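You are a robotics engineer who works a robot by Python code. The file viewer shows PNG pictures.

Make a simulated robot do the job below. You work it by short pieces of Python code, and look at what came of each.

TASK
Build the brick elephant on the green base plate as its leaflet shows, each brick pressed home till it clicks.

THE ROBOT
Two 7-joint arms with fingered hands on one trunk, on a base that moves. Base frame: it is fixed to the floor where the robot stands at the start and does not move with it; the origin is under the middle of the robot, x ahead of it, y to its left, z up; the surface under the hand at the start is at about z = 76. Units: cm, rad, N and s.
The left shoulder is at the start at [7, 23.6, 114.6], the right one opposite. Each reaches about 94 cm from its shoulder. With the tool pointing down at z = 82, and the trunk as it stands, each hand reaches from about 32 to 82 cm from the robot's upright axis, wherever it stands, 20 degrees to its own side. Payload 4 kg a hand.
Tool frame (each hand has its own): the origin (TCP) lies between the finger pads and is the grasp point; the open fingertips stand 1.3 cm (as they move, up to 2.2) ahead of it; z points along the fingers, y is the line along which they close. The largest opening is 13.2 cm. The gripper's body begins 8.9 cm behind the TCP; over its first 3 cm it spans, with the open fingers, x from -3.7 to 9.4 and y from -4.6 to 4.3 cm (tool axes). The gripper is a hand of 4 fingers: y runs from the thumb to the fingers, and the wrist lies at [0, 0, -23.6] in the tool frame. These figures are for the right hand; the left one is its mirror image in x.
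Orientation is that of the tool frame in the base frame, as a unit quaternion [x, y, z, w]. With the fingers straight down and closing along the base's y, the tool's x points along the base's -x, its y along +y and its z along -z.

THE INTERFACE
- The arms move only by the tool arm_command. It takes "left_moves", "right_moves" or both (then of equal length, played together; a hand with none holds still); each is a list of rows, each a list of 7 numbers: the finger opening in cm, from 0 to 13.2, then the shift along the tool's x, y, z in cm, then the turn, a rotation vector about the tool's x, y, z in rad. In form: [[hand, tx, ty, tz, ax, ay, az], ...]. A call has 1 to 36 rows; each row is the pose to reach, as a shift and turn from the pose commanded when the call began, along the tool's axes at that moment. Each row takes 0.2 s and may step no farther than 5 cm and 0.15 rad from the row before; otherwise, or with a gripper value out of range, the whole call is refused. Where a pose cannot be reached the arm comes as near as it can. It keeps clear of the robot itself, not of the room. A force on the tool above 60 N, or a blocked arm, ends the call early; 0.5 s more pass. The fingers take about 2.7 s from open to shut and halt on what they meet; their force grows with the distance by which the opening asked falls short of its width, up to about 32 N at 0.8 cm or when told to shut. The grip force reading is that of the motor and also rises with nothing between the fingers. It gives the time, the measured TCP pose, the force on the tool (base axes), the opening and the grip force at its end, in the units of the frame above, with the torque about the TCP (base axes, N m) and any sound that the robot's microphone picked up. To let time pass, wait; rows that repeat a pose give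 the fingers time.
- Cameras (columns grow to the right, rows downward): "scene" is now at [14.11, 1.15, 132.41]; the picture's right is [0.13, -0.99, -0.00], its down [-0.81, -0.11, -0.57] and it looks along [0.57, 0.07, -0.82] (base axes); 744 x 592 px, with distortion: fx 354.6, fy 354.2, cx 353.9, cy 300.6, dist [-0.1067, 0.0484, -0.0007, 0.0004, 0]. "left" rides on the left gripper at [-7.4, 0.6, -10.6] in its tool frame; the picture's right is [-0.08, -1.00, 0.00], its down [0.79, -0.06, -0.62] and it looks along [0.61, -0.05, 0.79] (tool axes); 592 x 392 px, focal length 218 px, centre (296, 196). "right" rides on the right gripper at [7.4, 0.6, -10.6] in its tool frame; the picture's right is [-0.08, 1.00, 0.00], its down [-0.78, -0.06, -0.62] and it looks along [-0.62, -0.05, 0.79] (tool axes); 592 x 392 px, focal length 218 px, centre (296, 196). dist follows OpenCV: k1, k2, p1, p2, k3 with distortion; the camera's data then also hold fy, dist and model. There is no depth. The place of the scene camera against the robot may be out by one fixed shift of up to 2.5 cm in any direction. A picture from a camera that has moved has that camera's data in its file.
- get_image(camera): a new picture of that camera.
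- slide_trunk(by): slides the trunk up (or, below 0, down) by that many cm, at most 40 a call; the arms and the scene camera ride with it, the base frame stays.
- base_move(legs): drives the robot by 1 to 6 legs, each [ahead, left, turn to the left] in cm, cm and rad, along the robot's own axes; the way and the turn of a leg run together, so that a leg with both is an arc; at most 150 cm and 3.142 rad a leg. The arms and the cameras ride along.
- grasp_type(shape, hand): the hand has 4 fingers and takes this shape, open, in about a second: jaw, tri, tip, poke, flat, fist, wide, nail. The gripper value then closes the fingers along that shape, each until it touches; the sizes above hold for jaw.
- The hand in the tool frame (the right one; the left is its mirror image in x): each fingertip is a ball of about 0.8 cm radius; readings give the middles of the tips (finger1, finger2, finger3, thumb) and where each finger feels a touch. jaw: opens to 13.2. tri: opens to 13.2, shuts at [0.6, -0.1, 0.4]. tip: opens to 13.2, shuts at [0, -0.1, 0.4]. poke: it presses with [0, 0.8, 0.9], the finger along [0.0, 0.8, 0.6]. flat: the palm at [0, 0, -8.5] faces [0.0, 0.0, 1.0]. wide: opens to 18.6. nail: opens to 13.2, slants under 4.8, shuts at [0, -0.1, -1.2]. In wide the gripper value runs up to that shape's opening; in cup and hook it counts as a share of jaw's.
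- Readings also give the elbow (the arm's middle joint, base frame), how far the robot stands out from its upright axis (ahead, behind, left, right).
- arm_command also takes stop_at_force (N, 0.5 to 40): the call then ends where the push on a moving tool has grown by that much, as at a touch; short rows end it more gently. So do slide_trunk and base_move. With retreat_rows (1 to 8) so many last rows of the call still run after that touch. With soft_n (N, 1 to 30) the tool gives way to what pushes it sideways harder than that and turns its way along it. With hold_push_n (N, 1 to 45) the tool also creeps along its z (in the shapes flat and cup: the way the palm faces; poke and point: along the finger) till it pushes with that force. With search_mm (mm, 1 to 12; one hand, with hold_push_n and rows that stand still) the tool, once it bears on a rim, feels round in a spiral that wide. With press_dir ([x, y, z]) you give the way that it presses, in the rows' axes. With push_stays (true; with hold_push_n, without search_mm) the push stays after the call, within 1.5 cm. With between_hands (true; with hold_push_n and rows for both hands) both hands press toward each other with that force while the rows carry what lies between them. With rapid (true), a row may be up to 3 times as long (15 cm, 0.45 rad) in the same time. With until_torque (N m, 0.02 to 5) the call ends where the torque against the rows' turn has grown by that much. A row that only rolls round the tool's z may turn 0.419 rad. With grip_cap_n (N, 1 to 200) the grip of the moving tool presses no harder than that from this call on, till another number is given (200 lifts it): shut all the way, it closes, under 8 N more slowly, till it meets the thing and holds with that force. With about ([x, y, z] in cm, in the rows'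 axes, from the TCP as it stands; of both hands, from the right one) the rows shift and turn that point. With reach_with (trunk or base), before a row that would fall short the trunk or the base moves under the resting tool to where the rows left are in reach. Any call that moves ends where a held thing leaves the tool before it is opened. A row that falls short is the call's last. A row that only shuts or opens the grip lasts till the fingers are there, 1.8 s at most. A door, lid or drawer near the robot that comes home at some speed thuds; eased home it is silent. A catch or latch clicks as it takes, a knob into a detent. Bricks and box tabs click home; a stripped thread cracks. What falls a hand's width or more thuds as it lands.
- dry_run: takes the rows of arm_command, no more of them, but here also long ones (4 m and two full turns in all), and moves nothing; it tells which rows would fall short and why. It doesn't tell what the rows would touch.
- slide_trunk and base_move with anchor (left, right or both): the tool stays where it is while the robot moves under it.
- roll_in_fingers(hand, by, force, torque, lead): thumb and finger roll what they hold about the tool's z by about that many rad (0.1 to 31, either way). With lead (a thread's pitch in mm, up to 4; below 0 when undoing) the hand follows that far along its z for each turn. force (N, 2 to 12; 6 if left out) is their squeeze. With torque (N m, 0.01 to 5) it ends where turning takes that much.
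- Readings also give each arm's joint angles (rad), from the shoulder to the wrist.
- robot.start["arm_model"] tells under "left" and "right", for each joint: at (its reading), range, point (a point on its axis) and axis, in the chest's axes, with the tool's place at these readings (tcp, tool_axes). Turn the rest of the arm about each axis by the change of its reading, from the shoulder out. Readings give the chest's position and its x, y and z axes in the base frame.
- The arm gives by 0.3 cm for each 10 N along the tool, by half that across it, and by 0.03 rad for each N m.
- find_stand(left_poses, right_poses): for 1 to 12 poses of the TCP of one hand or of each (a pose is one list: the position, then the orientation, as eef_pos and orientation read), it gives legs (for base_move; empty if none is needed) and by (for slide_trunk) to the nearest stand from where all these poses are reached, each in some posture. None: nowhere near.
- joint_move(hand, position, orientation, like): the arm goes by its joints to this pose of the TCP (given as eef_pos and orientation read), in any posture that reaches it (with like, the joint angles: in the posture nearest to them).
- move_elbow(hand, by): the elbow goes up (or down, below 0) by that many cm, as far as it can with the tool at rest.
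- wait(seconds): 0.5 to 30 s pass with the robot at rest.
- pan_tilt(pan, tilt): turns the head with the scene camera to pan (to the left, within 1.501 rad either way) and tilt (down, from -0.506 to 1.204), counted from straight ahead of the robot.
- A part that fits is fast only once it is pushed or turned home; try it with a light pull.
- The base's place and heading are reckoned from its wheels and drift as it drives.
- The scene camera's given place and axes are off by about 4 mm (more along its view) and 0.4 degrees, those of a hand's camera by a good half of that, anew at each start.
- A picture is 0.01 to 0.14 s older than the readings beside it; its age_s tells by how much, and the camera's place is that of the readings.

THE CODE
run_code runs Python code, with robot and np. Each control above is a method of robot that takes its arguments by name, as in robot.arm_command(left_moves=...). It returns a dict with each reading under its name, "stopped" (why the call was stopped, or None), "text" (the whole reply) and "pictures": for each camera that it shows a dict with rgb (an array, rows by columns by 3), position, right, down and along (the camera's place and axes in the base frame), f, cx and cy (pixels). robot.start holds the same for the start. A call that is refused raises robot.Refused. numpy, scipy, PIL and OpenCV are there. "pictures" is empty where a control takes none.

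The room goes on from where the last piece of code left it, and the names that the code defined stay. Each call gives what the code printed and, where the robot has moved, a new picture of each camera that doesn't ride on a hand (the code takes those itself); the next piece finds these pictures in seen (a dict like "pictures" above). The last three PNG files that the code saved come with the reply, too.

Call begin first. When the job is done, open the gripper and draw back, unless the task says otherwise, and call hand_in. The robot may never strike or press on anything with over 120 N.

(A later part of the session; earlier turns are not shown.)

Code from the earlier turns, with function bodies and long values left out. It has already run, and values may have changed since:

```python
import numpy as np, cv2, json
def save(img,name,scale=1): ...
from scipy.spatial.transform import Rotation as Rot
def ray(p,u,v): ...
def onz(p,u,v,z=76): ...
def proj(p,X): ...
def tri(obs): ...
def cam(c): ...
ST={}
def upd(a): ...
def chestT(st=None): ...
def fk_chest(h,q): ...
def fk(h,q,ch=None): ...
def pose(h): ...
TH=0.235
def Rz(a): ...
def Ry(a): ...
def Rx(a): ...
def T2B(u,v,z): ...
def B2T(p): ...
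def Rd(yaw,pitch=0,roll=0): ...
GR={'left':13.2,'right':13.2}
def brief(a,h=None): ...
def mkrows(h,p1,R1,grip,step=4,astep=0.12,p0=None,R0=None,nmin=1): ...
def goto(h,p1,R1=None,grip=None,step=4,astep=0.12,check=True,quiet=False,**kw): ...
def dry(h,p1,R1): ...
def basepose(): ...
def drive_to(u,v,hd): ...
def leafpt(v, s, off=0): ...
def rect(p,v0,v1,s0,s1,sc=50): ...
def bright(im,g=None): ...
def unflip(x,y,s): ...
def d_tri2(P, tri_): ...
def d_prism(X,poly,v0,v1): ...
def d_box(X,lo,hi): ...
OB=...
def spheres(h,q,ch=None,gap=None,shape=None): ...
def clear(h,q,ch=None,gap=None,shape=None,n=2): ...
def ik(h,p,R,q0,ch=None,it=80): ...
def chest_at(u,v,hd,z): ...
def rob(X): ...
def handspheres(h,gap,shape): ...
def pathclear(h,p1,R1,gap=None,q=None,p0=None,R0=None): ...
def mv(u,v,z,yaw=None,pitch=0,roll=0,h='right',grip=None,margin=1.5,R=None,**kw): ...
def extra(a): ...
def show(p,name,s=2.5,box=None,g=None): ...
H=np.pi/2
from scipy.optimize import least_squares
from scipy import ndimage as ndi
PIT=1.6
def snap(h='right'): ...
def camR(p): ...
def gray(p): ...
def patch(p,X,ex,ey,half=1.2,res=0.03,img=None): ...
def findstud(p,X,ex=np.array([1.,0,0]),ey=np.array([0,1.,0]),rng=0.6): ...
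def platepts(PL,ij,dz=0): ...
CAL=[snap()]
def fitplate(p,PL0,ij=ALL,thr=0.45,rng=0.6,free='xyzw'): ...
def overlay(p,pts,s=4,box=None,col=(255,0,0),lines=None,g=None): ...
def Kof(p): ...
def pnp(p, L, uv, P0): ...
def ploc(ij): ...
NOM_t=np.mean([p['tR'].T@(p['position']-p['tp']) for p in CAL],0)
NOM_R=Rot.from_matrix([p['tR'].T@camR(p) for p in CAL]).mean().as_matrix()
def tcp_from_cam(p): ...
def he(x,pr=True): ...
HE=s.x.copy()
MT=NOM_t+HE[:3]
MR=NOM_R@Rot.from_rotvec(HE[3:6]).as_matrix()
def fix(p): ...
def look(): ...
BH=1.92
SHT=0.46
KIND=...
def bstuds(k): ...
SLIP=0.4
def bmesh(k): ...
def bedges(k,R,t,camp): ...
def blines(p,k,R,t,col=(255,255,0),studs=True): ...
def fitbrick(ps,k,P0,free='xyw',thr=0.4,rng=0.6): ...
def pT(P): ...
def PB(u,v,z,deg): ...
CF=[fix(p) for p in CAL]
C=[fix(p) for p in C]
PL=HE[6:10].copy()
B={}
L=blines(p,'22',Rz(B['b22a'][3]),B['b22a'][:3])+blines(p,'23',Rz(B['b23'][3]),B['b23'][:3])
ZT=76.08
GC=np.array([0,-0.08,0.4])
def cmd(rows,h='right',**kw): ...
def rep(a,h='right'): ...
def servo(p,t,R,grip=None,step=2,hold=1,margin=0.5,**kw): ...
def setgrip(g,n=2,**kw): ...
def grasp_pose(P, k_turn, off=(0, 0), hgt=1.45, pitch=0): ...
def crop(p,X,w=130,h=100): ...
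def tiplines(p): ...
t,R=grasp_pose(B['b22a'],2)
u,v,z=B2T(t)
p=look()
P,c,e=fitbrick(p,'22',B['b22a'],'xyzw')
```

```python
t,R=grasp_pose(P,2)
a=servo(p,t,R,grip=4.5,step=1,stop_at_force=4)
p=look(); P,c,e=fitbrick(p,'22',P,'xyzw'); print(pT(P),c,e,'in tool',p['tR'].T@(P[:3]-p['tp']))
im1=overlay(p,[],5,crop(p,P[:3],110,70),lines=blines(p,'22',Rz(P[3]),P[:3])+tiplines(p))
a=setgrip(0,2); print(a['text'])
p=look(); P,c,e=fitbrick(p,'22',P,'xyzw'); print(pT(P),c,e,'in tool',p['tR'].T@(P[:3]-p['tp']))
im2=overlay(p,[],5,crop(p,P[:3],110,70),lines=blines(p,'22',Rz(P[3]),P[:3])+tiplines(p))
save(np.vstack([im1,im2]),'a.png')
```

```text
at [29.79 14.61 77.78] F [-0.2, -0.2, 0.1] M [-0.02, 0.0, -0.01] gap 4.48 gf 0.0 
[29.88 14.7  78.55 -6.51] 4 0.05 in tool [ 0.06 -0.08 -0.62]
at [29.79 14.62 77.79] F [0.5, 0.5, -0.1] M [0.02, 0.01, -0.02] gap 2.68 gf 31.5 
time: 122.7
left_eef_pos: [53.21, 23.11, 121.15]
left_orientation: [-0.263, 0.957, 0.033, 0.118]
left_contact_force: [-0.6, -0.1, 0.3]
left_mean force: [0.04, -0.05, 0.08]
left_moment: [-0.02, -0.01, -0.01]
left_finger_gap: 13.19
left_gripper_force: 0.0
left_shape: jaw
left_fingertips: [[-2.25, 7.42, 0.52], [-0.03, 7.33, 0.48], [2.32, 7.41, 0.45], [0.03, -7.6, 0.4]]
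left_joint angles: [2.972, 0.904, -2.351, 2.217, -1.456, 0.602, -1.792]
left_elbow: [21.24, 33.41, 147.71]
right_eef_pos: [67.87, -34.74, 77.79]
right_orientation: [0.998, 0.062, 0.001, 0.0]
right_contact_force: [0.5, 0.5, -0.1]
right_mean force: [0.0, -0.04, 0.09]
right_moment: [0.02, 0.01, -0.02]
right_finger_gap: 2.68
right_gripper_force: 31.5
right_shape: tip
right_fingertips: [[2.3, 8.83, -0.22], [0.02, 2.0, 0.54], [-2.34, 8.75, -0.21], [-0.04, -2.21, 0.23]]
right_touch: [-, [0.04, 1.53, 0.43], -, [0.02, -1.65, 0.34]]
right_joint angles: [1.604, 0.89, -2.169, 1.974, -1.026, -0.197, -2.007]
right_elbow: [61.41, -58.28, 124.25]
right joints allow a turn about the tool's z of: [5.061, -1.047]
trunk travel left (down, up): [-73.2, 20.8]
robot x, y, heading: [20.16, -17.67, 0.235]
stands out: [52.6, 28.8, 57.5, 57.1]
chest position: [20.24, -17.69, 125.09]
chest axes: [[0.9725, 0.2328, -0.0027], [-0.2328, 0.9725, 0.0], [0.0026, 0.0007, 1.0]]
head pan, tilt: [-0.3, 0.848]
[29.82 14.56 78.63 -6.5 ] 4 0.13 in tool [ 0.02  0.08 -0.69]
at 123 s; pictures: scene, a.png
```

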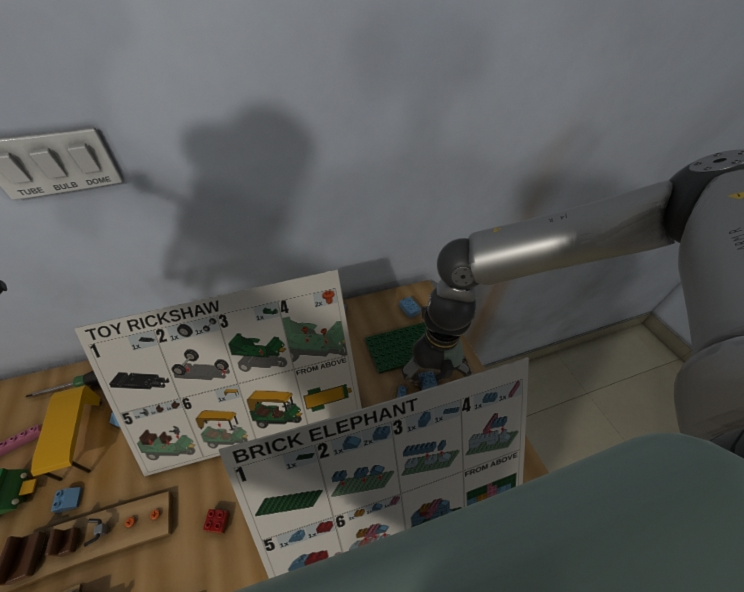

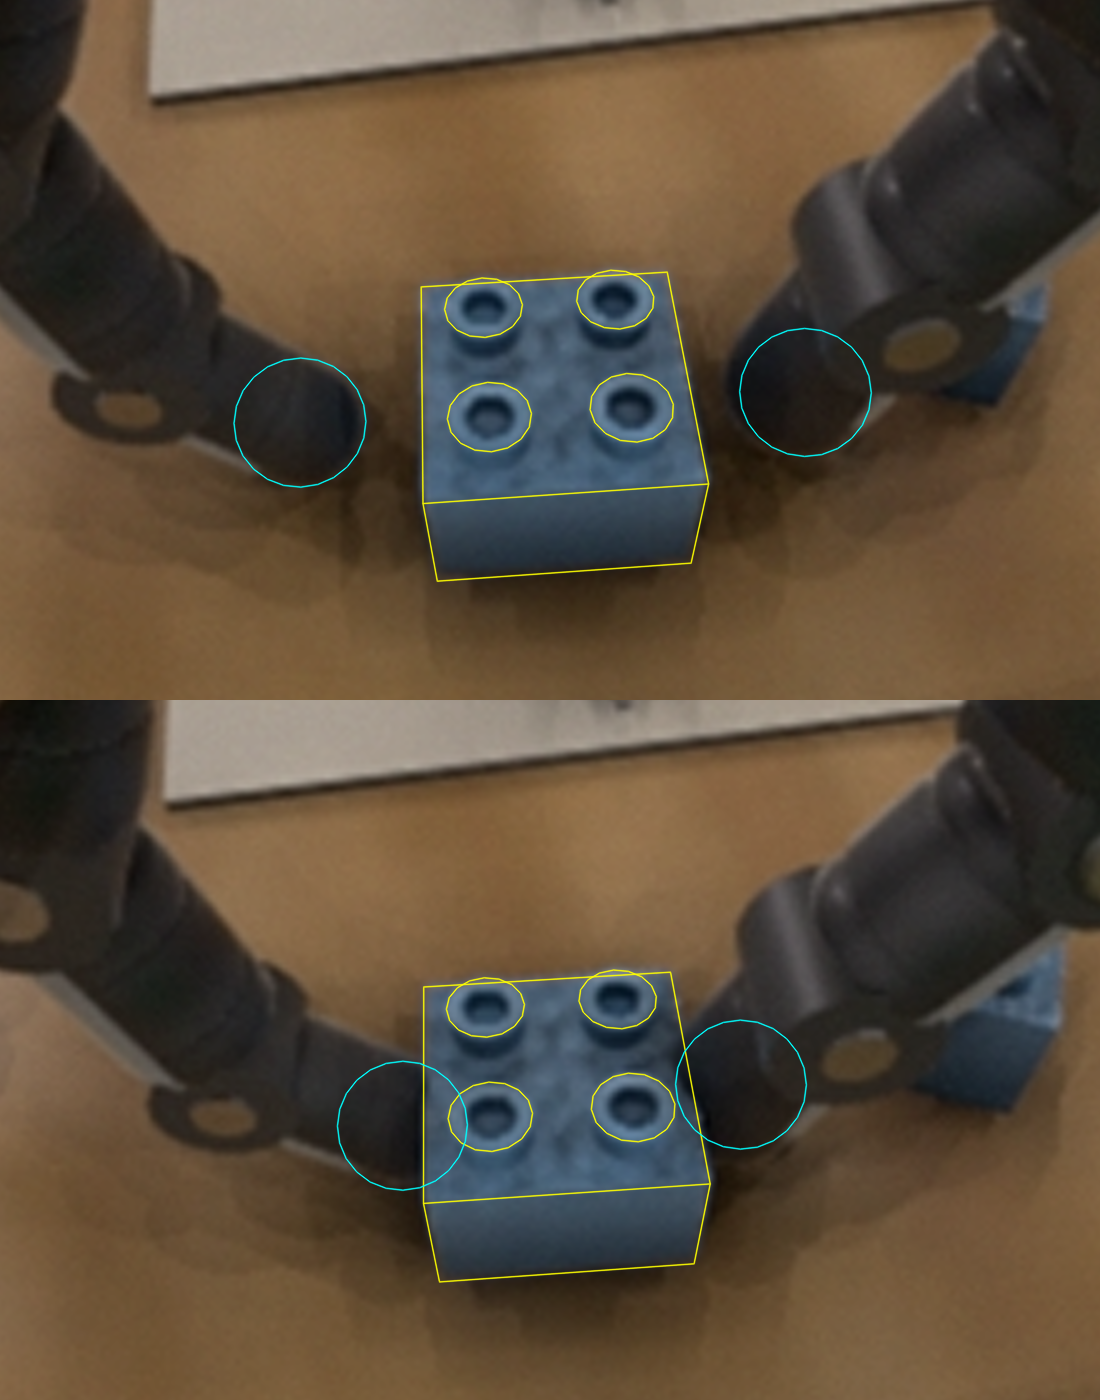

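```python
def occluders(p):
    S=[]; T=p['tips']
    for i,t in enumerate(T):
        sg=-1 if i==3 else 1; y=abs(t[1])
        kn=np.array([t[0],sg*max(y*0.5+3.6,y-2.5),-4.0])
        for s in np.linspace(0,1,7): S.append((*(t+(kn-t)*s),(1.0 if i==3 else 0.85)+0.35*s))
    S=np.array(S); return S[:,:3]@p['tR'].T+p['tp'],S[:,3]
def hidden(p,X,Cn,r,soft=0.3):
    o=p['position']; D=X-o; L=np.linalg.norm(D,axis=1); D=D/L[:,None]
    a=D@(Cn-o).T; dd=np.sqrt(np.maximum(((Cn-o)**2).sum(1)[None]-a*a,0))
    return ((dd<r[None])&(a<L[:,None]+soft)).any(1)
def labimg(p):
    if 'lab' not in p: p['lab']=ndi.gaussian_filter(np.sqrt(p['rgb'].astype(np.float32)+3),(0.5,0.5,0))
    return p['lab']
def edge_obs(p,k,R,t,rng=2.5):
    V,E=bedges(k,R,t,p['position']); Cn,r=occluders(p); S=bstuds(k)
    Cs=(S+[0,0,-0.2])@R.T+t; out=[]; im=labimg(p); ss=np.arange(-rng-0.5,rng+0.51,0.25)
    for a,b in E:
        Ln=np.linalg.norm(V[b]-V[a]); n=int(Ln/0.2)
        if n<3: continue
        s=np.linspace(0.2/Ln,1-0.2/Ln,n); Lc=V[a]+(V[b]-V[a])*s[:,None]; X=Lc@R.T+t
        ok=~hidden(p,X,Cn,r,0.6)&~hidden(p,X,Cs,np.full(len(Cs),0.62),0)
        uv=proj(p,X); d=uv[-1]-uv[0]; 
        if np.linalg.norm(d)<5: continue
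        d/=np.linalg.norm(d); nr=np.array([-d[1],d[0]])
        Q=uv[:,None,:]+ss[None,:,None]*nr
        I=np.stack([ndi.map_coordinates(im[...,c],[Q[...,1],Q[...,0]],order=1,mode='nearest') for c in range(3)],-1)
        I=ndi.uniform_filter1d(I,3,axis=0,mode='nearest')
        G=np.linalg.norm(I[:,4:]-I[:,:-4],axis=2); sc=ss[2:-2]
        for i in np.where(ok)[0]:
            j=np.argmax(G[i]*np.exp(-(sc/rng)**2*0.5))
            j=max(1,min(len(sc)-2,j)); lo,hi=max(0,j-3),min(len(sc),j+4); w=np.maximum(G[i,lo:hi]-0.6*G[i,j],0)
            if G[i,j]<0.45 or w.sum()<=0 or abs(sc[j])>rng-0.4: continue
            out.append((Lc[i],uv[i]+nr*(w@sc[lo:hi]/w.sum()),nr,min(1,G[i,j]/1.2)))
    return out
def fit6(p,k,R0,t0,st=(0.4,0.4,0.3),sr=(0.1,0.1,0.1),edges=True,rng0=0.6,iters=3):
    R,t=R0.copy(),np.array(t0,float); S=bstuds(k); Cn,r=occluders(p)
    for it in range(iters):
        so=[]
        for s_ in S:
            x=R@s_+t; uv=proj(p,x)[0]
            if not(8<uv[0]<584 and 8<uv[1]<384) or hidden(p,x[None],Cn,r*0.9,0)[0]: continue
            w,sc=findstud(p,x,R[:,0],R[:,1],rng=rng0 if it==0 else 0.3)
            if sc>0.4: so.append((s_,w))
        eo=edge_obs(p,k,R,t,3 if it<2 else 1.75) if edges and (it>0 or len(so)<2) else []
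        SL=np.array([o[0] for o in so]).reshape(-1,3);SU=np.array([o[1] for o in so]).reshape(-1,2)
        if eo: EL,EU,EN,EW=[np.array([o[i] for o in eo]) for i in range(4)]
        def f(x,parts=False):
            Rr=Rot.from_rotvec(x[3:]).as_matrix()@R0; tt=t0+x[:3]
            r1=(proj(p,SL@Rr.T+tt)-SU).ravel()/0.15 if len(SL) else np.zeros(0)
            r2=((proj(p,EL@Rr.T+tt)-EU)*EN).sum(1)*EW/0.5 if eo else np.zeros(0)
            if parts: return r1*0.15,r2*0.5
            rob=lambda r:np.sign(r)*np.sqrt(2*np.log1p(r*r/2))
            return np.r_[np.sign(r1)*np.sqrt(2*4*(np.sqrt(1+r1*r1/4)-1)),rob(r2),x[:3]/st,x[3:]/sr]
        x0=np.r_[t-t0,Rot.from_matrix(R@R0.T).as_rotvec()]
        s=least_squares(f,x0+1e-5); R=Rot.from_rotvec(s.x[3:]).as_matrix()@R0; t=t0+s.x[:3]
    r1,r2=f(s.x,True)
    info='studs %d rms %.2f, edge pts %d med %.2f'%(len(so),np.sqrt(np.mean(r1**2)) if len(r1) else -1,len(eo),np.median(np.abs(r2)) if len(r2) else -1)
    return R,t,info
HB={}
def sethand(p,k,R,t): HB.update(k=k,R=p['tR'].T@R,t=p['tR'].T@(t-p['tp']))
def meashand(p,**kw):
    R,t,info=fit6(p,HB['k'],p['tR']@HB['R'],p['tp']+p['tR']@HB['t'],**kw)
    R1=p['tR'].T@R; t1=p['tR'].T@(t-p['tp'])
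    print('in hand',t1,'moved',t1-HB['t'],'turned deg',np.degrees(Rot.from_matrix(R1@HB['R'].T).as_rotvec()),info)
    sethand(p,HB['k'],R,t); return R,t
sethand(p,'22',Rz(P[3]),P[:3]); meashand(p)
def lift(dz,**kw):
    p0,R0=pose('right'); rows=mkrows('right',p0+[0,0,dz],R0,GR['right'],1.5); a=cmd(rows,**kw); rep(a); return a
lift(4)
p=look(); R,t=meashand(p)
im1=overlay(p,[],5,crop(p,t,110,70),lines=blines(p,'22',R,t))
def target(PLx,ic,jc,layer,dz=0): return platepts(PLx,[(ic,jc)],BH*(layer+1)+dz)[0]
mv(36,14,83,H+0.8)
tt=B2T(target(PL,4.5,2.5,0)); mv(tt[0],tt[1],81,H)
p=look(); R,t=meashand(p); Pp,ij,uv,e=fitplate(p,PL); print(pT(Pp),len(ij),e)
im2=overlay(p,uv,5,crop(p,t,110,90),lines=blines(p,'22',R,t))
save(np.vstack([im1,im2]),'a.png')
```

```text
in hand [ 0.03  0.08 -0.7 ] moved [ 0.01  0.   -0.02] turned deg [ 0.85 -1.13  0.09] studs 4 rms 0.11, edge pts 66 med 0.16
at [29.92 14.58 81.85] F [1.4, -0.2, -0.5] M [-0.06, 0.0, 0.0] gap 2.68 gf 32.3 
in hand [-0.    0.07 -0.66] moved [-0.04 -0.    0.05] turned deg [-0.37  0.63 -0.23] studs 4 rms 0.12, edge pts 72 med 0.19
at [35.93 13.97 83.  ] err 0.08 0.009 F [-0.4, -0.2, -0.6] gap 2.68 gf 32.0 clr (7.9, 'elgus', 'hand') q [ 1.68  0.85 -2.06  1.84 -1.16 -0.04 -1.4 ]
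at [40.01 15.74 80.96] err 0.23 0.007 F [0.1, -0.5, -0.7] gap 2.68 gf 32.4 clr (7.3, 'rickcard', 'hand') q [ 1.55  0.76 -1.94  1.65 -1.19 -0.04 -0.69]
in hand [ 0.05  0.08 -0.71] moved [ 0.05  0.01 -0.06] turned deg [ 0.51 -0.25  0.15] studs 4 rms 0.13, edge pts 66 med 0.18
[ 39.88  15.5   77.16 -89.77] 35 0.1431236520423051
at 127 s; pictures: scene, a.png
```

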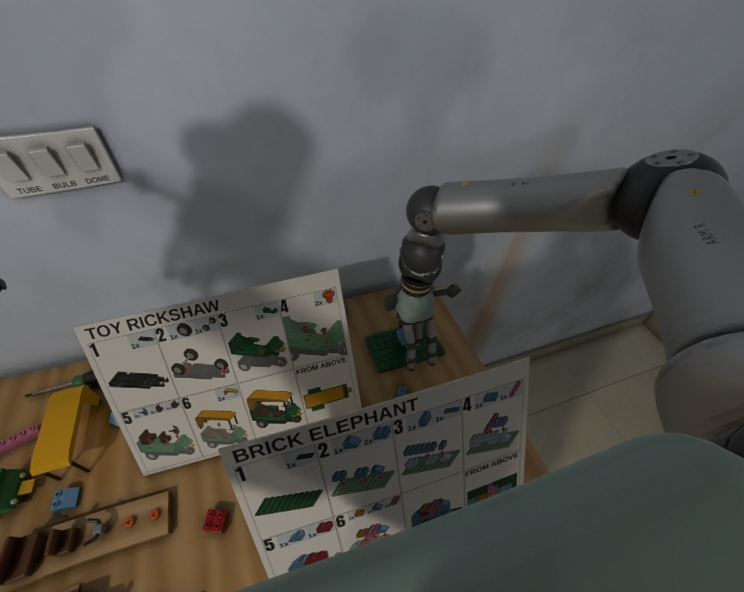

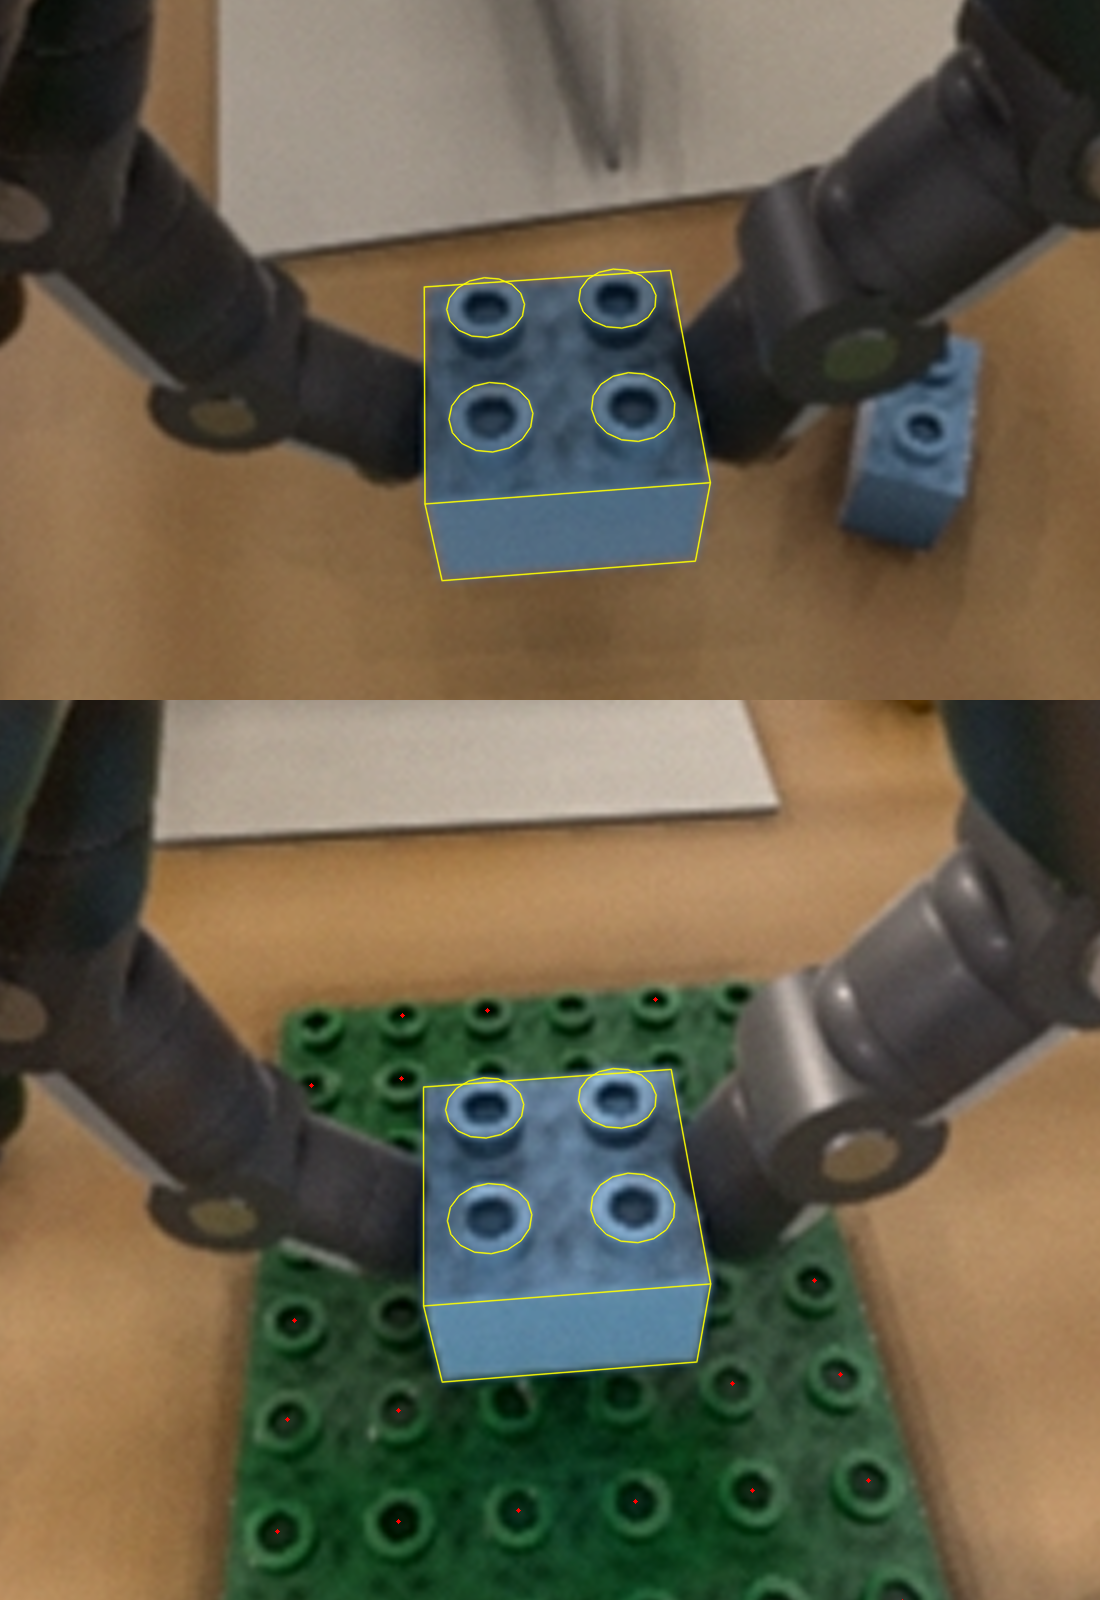

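```python
def brickerr(p,R,t,Pp,ic,jc,layer):
    # returns error of the brick's bottom centre in plate axes, rotation error, and wanted R
    k=HB['k']; Rp=Rz(Pp[3]); cands=[0,1,2,3] if k=='22' else ([0,2] if k!='sl' else [HB['dir']])
    Rw=min([Rp@Rz(c*H) for c in cands],key=lambda A:np.linalg.norm(Rot.from_matrix(A@R.T).as_rotvec()))
    bot=t+R@[0,0,-SHT-BH]; tb=target(Pp,ic,jc,layer)+[0,0,-SHT-BH]
    return Rp.T@(bot-tb),np.degrees(Rp.T@Rot.from_matrix(R@Rw.T).as_rotvec()),Rw,bot,tb
def state(ic,jc,layer,quiet=False):
    global PL
    p=look(); R,t=meashand(p); Pp,ij,uv,e=fitplate(p,PL,rng=0.5); 
    d,ang,Rw,bot,tb=brickerr(p,R,t,Pp,ic,jc,layer)
    print('plate',pT(Pp),len(ij),round(e,2),'| ERR',d,'deg',ang)
    return dict(p=p,R=R,t=t,Pp=Pp,uv=uv,d=d,ang=ang,Rw=Rw,bot=bot,tb=tb,n=len(ij))
def align(s,hover,tiltgain=0.0,bias=(0,0),**kw):
    p=s['p']; rv=Rot.from_matrix(s['Rw']@s['R'].T).as_rotvec(); rv[:2]*=tiltgain; dR=Rot.from_rotvec(rv).as_matrix()
    tgt=s['tb']+Rz(s['Pp'][3])@[bias[0],bias[1],hover]
    return servo(p,tgt+dR@(p['tp']-s['bot']),dR@p['tR'],step=1,**kw)
def view(s,name='a.png',w=150,h=110,sc=4):
    p=s['p']; im=overlay(p,s['uv'],sc,crop(p,s['t'],w,h),lines=blines(p,HB['k'],s['R'],s['t']))
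    if name: save(im,name)
    return im
TG=(4.5,2.5,0)
s=state(*TG); align(s,0.85); s=state(*TG)
align(s,0.75); s=state(*TG); view(s)
```

```text
in hand [ 0.05  0.08 -0.71] moved [-0.  0.  0.] turned deg [-0.06 -0.02 -0.01] studs 4 rms 0.13, edge pts 68 med 0.20
plate [ 39.88  15.5   77.16 -89.77] 36 0.14 | ERR [-0.08 -0.01  2.63] deg [ 0.79  1.14 -0.52]
at [39.89 15.54 79.21] F [0.0, -0.2, 0.0] M [0.0, 0.0, 0.0] gap 2.68 gf 32.1 
in hand [ 0.07  0.08 -0.74] moved [ 0.03  0.   -0.03] turned deg [ 0.24 -0.28  0.24] studs 4 rms 0.15, edge pts 57 med 0.16
plate [ 39.98  15.51  77.25 -89.77] 41 0.18 | ERR [ 0.04 -0.06  0.84] deg [ 0.93  1.47 -0.33]
at [39.85 15.62 79.02] F [-1.2, 0.1, 0.2] M [0.0, 0.04, -0.02] gap 2.68 gf 32.1 
in hand [ 0.08  0.09 -0.75] moved [ 0.    0.   -0.01] turned deg [ 0.03 -0.03 -0.01] studs 4 rms 0.16, edge pts 57 med 0.16
plate [ 39.87  15.5   77.12 -89.68] 41 0.27 | ERR [-0.    0.01  0.79] deg [0.87 1.44 0.2 ]
at 129 s; pictures: scene, a.png
```

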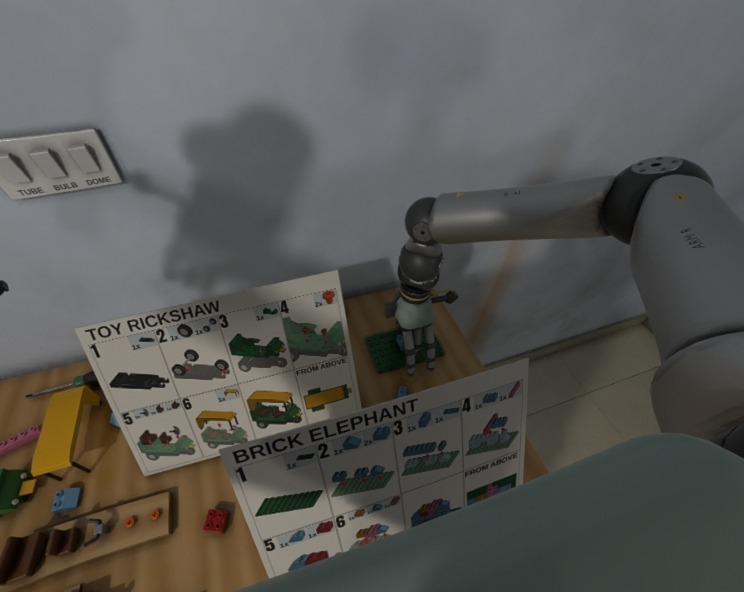

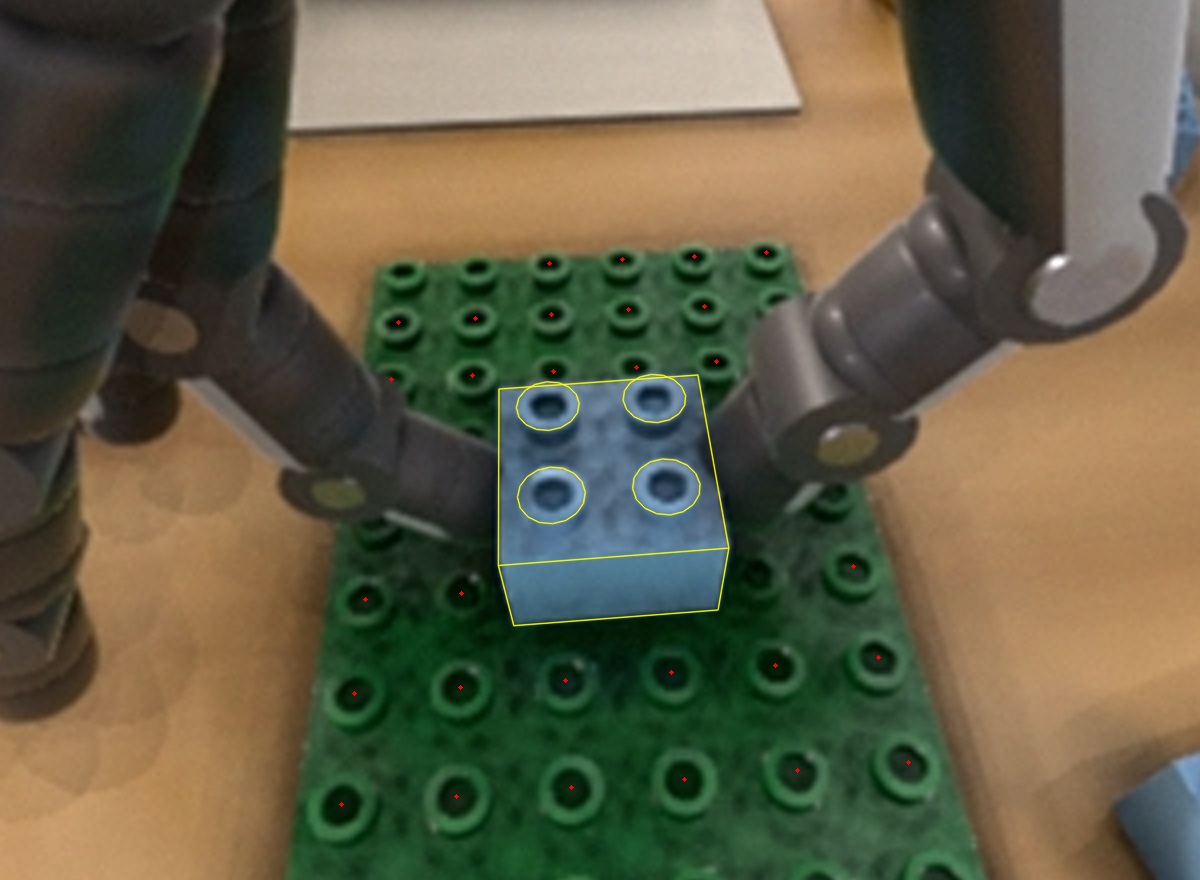

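```python
def down(dz,F,st=0.1):
    R0=pose('right')[1]; d=R0.T@[0,0,-1.]; n=int(round(dz/st))
    a=cmd([[GR['right'],*map(float,d*st*(i+1)),0,0,0] for i in range(n)],stop_at_force=F); rep(a); return a
a=down(1.0,4)
s=state(*TG); view(s)
```

```text
at [40.11 15.69 78.73] F [0.5, -1.3, -0.1] M [-0.01, 0.0, 0.03] gap 2.74 gf 31.7 STOP: stopped in row 8 (right hand): the force on the tool changed by as much as was asked; the commanded pose now lies on the row's line, as far along as the tool got
  > stopped in row 8 (right hand): the force on the tool changed by as much as was asked; the commanded pose now lies on the row's line, as far along as the tool got
in hand [ 0.05  0.09 -0.73] moved [-0.03  0.    0.02] turned deg [0.03 0.91 0.19] studs 4 rms 0.16, edge pts 59 med 0.17
plate [ 39.93  15.55  77.19 -89.45] 43 0.26 | ERR [0.01 0.01 0.35] deg [ 0.91  0.46 -0.21]
at 131 s; pictures: scene, a.png
```

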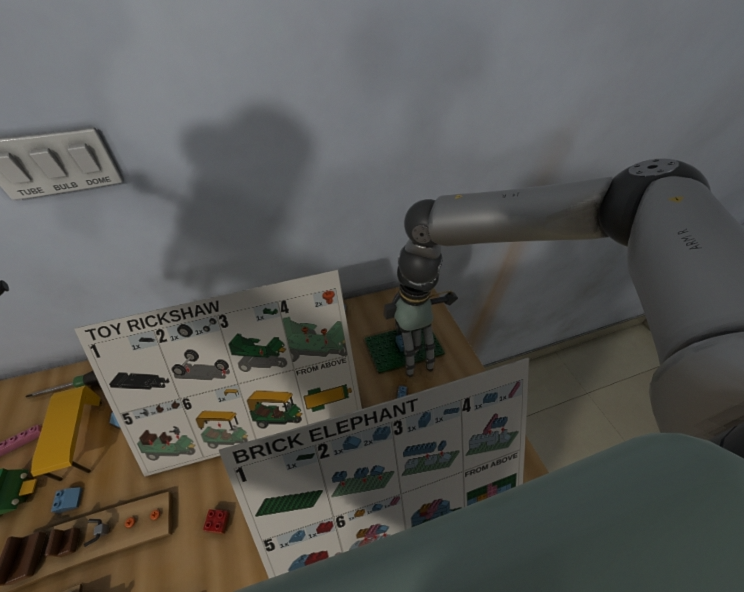

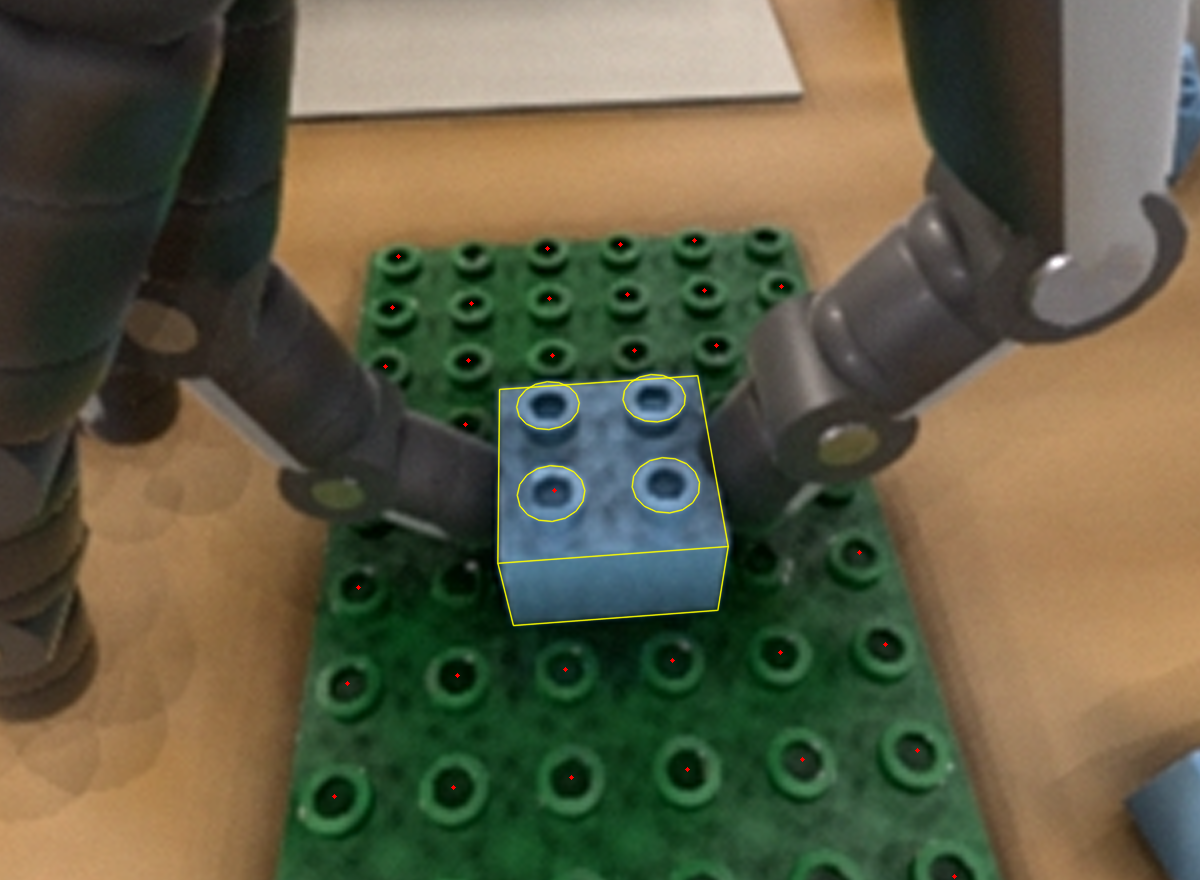

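```python
def press(F,n=8,**kw):
    a=cmd([[GR['right'],0,0,0,0,0,0]]*n,hold_push_n=F,**kw); rep(a); print('  meanF',a.get('right_mean force'),'touch',a.get('right_touch'),'tips',a['right_fingertips'][1],a['right_fingertips'][3]); return a
a=press(15)
s=state(*TG); view(s)
```

```text
at [40.02 15.64 78.37] F [-1.2, -1.4, 13.4] M [-0.01, -0.06, -0.01] gap 2.78 gf 32.3 
  meanF [-1.49, -1.2, 12.97] touch [None, [0.08, 1.68, 0.4], None, [0.0, -1.65, 0.24]] tips [-0.03, 2.07, 0.53] [-0.03, -2.05, 0.18]
in hand [ 0.04  0.16 -0.82] moved [-0.    0.07 -0.09] turned deg [0.47 0.17 0.23] studs 4 rms 0.17, edge pts 60 med 0.21
plate [ 39.9   15.6   77.14 -89.5 ] 43 0.25 | ERR [0.   0.02 0.16] deg [ 1.94  0.33 -0.46]
at 133 s; pictures: scene, a.png
```

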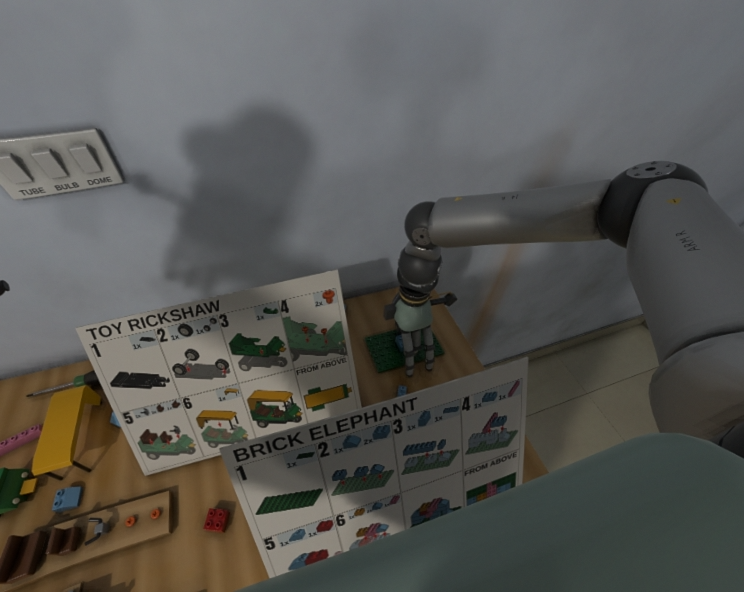

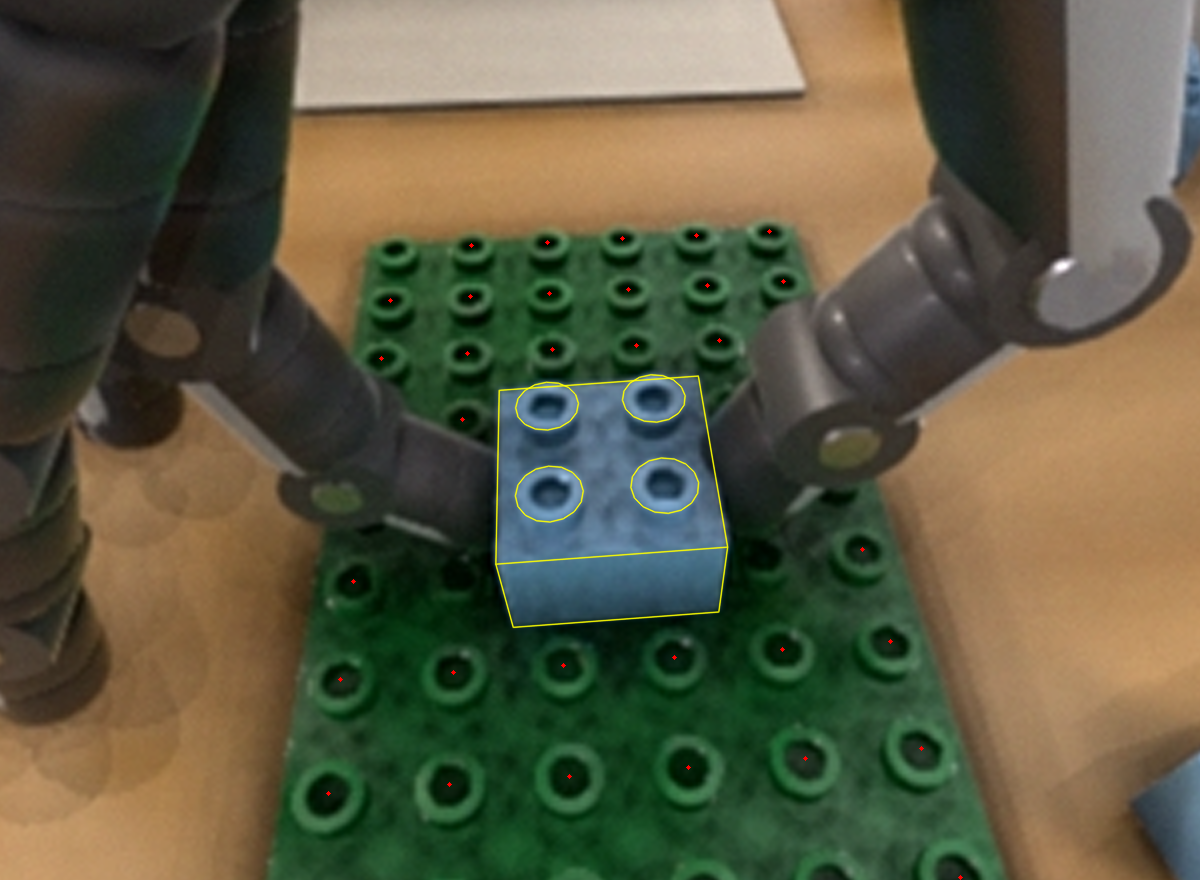

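```python
a=press(24)
print([k for k in a.keys() if not k.startswith(('left','right'))])
s=state(*TG); view(s)
```

```text
at [40.17 15.61 78.38] F [-1.9, -3.8, 22.7] M [0.03, -0.12, -0.02] gap 2.86 gf 31.6 
  meanF [-2.21, -3.12, 22.52] touch [None, [0.07, 1.77, 0.48], None, [-0.03, -1.63, 0.56]] tips [-0.03, 2.07, 0.48] [-0.07, -2.01, 0.23]
['stopped', 'text', 'time', 'trunk travel left (down, up)', 'robot x, y, heading', 'stands out', 'chest position', 'chest axes', 'head pan, tilt', 'pictures']
in hand [ 0.02  0.24 -0.84] moved [-0.02  0.08 -0.02] turned deg [ 0.18  0.49 -0.23] studs 4 rms 0.18, edge pts 59 med 0.22
plate [ 39.96  15.6   77.2  -89.46] 41 0.24 | ERR [-0.01  0.02  0.1 ] deg [ 2.38 -0.16 -0.25]
at 135 s; pictures: scene, a.png
```

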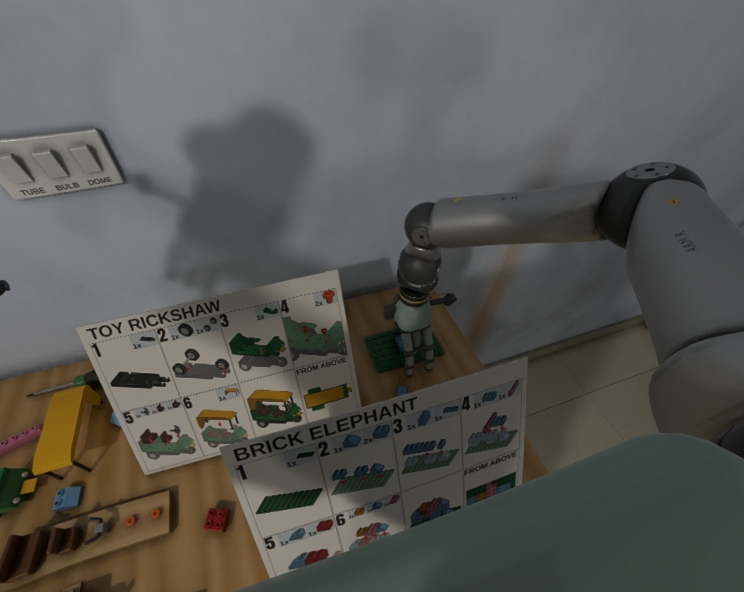

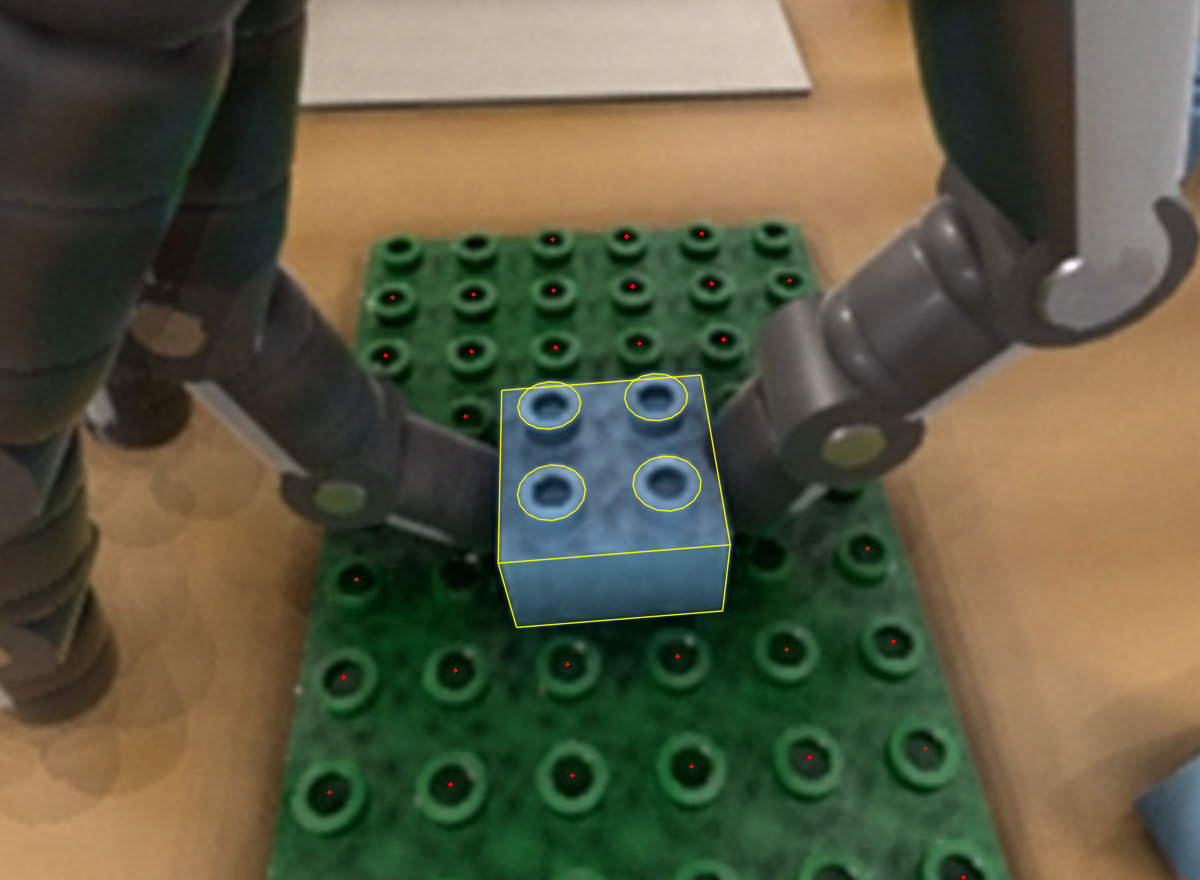

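```python
def extra(a):
    for ln in a['text'].split('\n'):
        if any(w in ln.lower() for w in('click','sound','thud','crack')) or not ln.startswith(('time','left_','right_','trunk travel','robot x','stands out','chest','head pan','right joints allow','left joints allow','stopped in row')): print('  >',ln)
def relz(dz,g=None,n=None,**kw):
    R0=pose('right')[1]; d=R0.T@[0,0,dz]; n=n or max(1,int(np.ceil(abs(dz)/1.0))); g=GR['right'] if g is None else g
    a=cmd([[g,*map(float,d*(i+1)/n),0,0,0] for i in range(n)],**kw); rep(a); return a
relz(0.6,n=3)
setgrip(4.6)
relz(2.6)
def placed(k,ic,jc,layer,dr=0,p=None):
    p=p or look(); Pp,ij,uv,e=fitplate(p,PL,rng=0.5)
    R,t,info=fit6(p,k,Rz(Pp[3]+dr*H),target(Pp,ic,jc,layer,0.1)); Rp=Rz(Pp[3])
    d=Rp.T@(t-target(Pp,ic,jc,layer)); ang=np.degrees(Rp.T@Rot.from_matrix(R@Rz(Pp[3]+dr*H).T).as_rotvec())
    print('plate',pT(Pp),len(ij),'| placed',k,'off',d,'deg',ang,info)
    return dict(p=p,R=R,t=t,Pp=Pp,uv=uv,d=d,ang=ang)
s=placed('22',*TG); view(s)
```

```text
at [40.15 15.6  78.41] F [-0.5, -1.3, 11.0] M [0.0, -0.03, 0.01] gap 2.84 gf 32.2 
at [40.14 15.55 78.42] F [-1.6, -0.1, 4.3] M [0.01, -0.14, -0.02] gap 4.6 gf 0.1 
at [39.97 15.56 80.57] F [0.2, 0.3, 0.5] M [-0.04, -0.03, -0.01] gap 4.62 gf 0.1 
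plate [ 39.7   15.61  77.2  -89.26] 50 | placed 22 off [ 0.02 -0.07  0.17] deg [ 1.94 -0.12 -0.1 ] studs 4 rms 0.24, edge pts 82 med 0.16
at 139 s; pictures: scene, a.png
```

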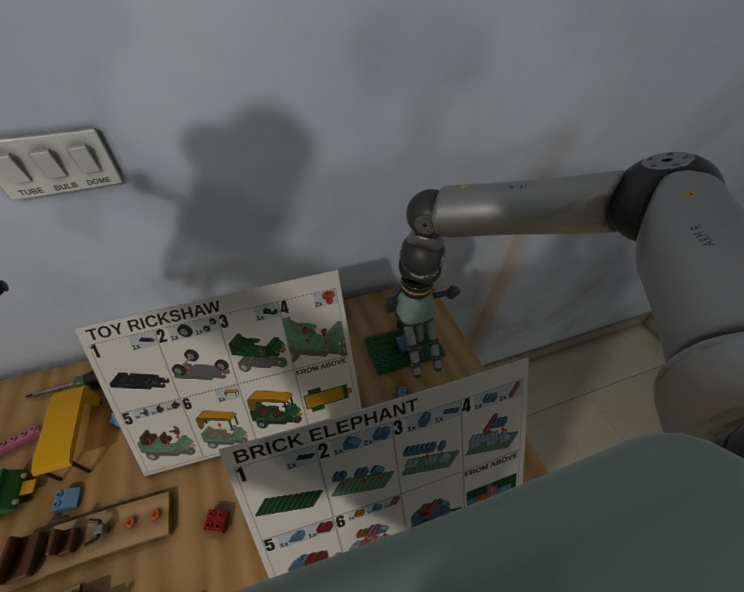

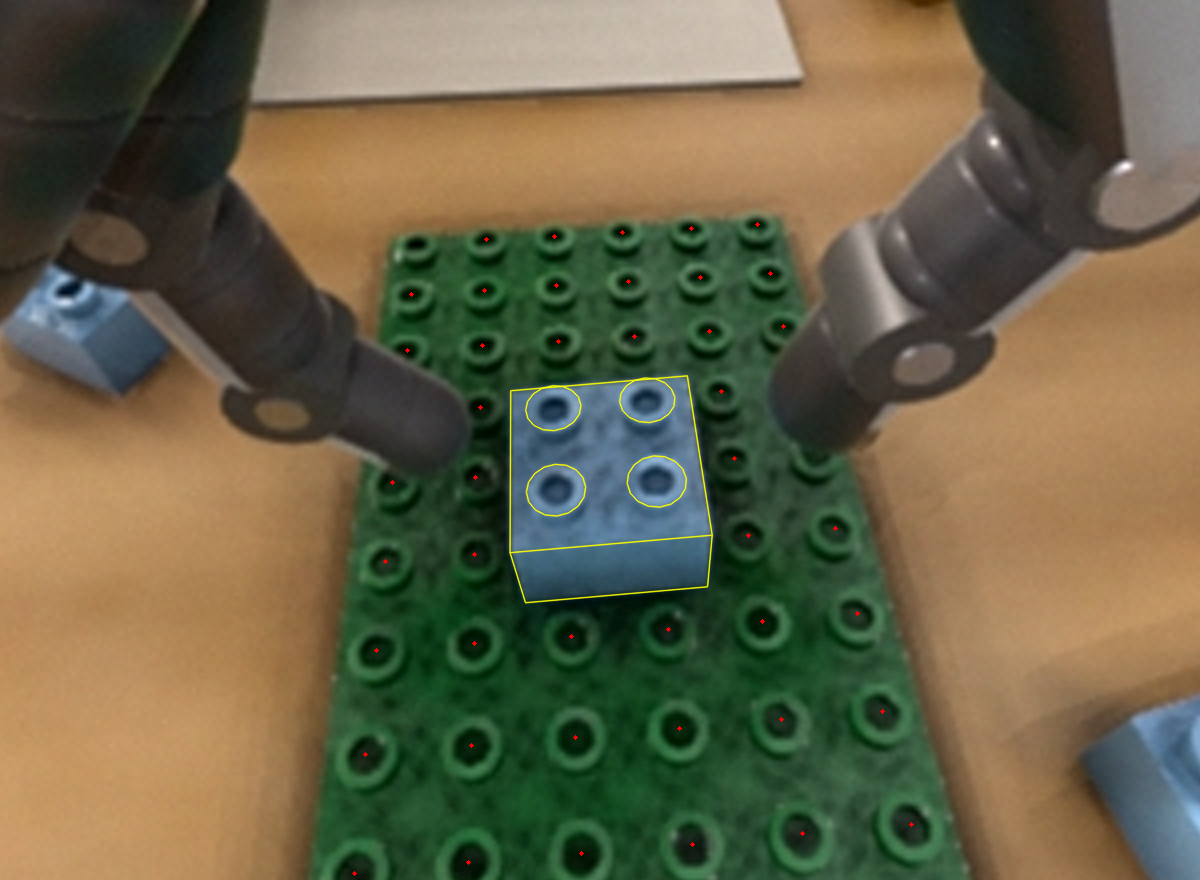

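```python
PL=s['Pp'].copy()
relz(0.8); setgrip(0)
print(ST['right_fingertips'])
s=placed('22',*TG); p=s['p']
R=Rd(s['Pp'][3]+2*H); top=target(s['Pp'],*TG)
servo(p,top+[0,0,1.3]-R@np.array([0,-0.1,0.4]),R,step=1)
a=down(1.2,3)
a=press(18); 
p=look(); save(overlay(p,[],4,crop(p,top,150,110)),'a.png')
```

```text
at [40.02 15.56 81.23] F [-0.2, 0.3, -0.4] M [0.02, -0.01, -0.03] gap 4.62 gf 0.0 
at [40.03 15.57 81.22] F [1.1, -0.4, -0.7] M [-0.01, -0.01, 0.01] gap 0.0 gf 31.8 
[[2.28, 10.07, -1.06], [0.08, 0.36, 0.54], [-2.39, 10.0, -1.14], [0.03, -0.81, 0.23]]
plate [ 39.84  15.54  77.2  -89.27] 38 | placed 22 off [ 0.08 -0.09  0.26] deg [ 2.83  0.95 -0.1 ] studs 2 rms 0.06, edge pts 57 med 0.12
at [39.79 15.55 80.74] F [-0.3, 0.5, 0.4] M [0.01, 0.02, -0.01] gap 0.0 gf 31.9 
at [39.68 15.6  80.63] F [0.7, 0.3, -0.2] M [-0.01, -0.01, -0.02] gap 0.0 gf 32.1 STOP: stopped in row 6 (right hand): the force on the tool changed by as much as was asked; the commanded pose now lies on the row's line, as far along as the tool got
at [39.81 15.57 80.21] F [1.5, -2.0, 17.8] M [0.0, -0.1, -0.02] gap 0.0 gf 32.2 
  > heard: click
  meanF [1.2, -1.35, 14.86] touch None tips [0.08, 0.36, 0.54] [0.04, -0.54, 0.02]
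at 146 s; pictures: scene, a.png
```

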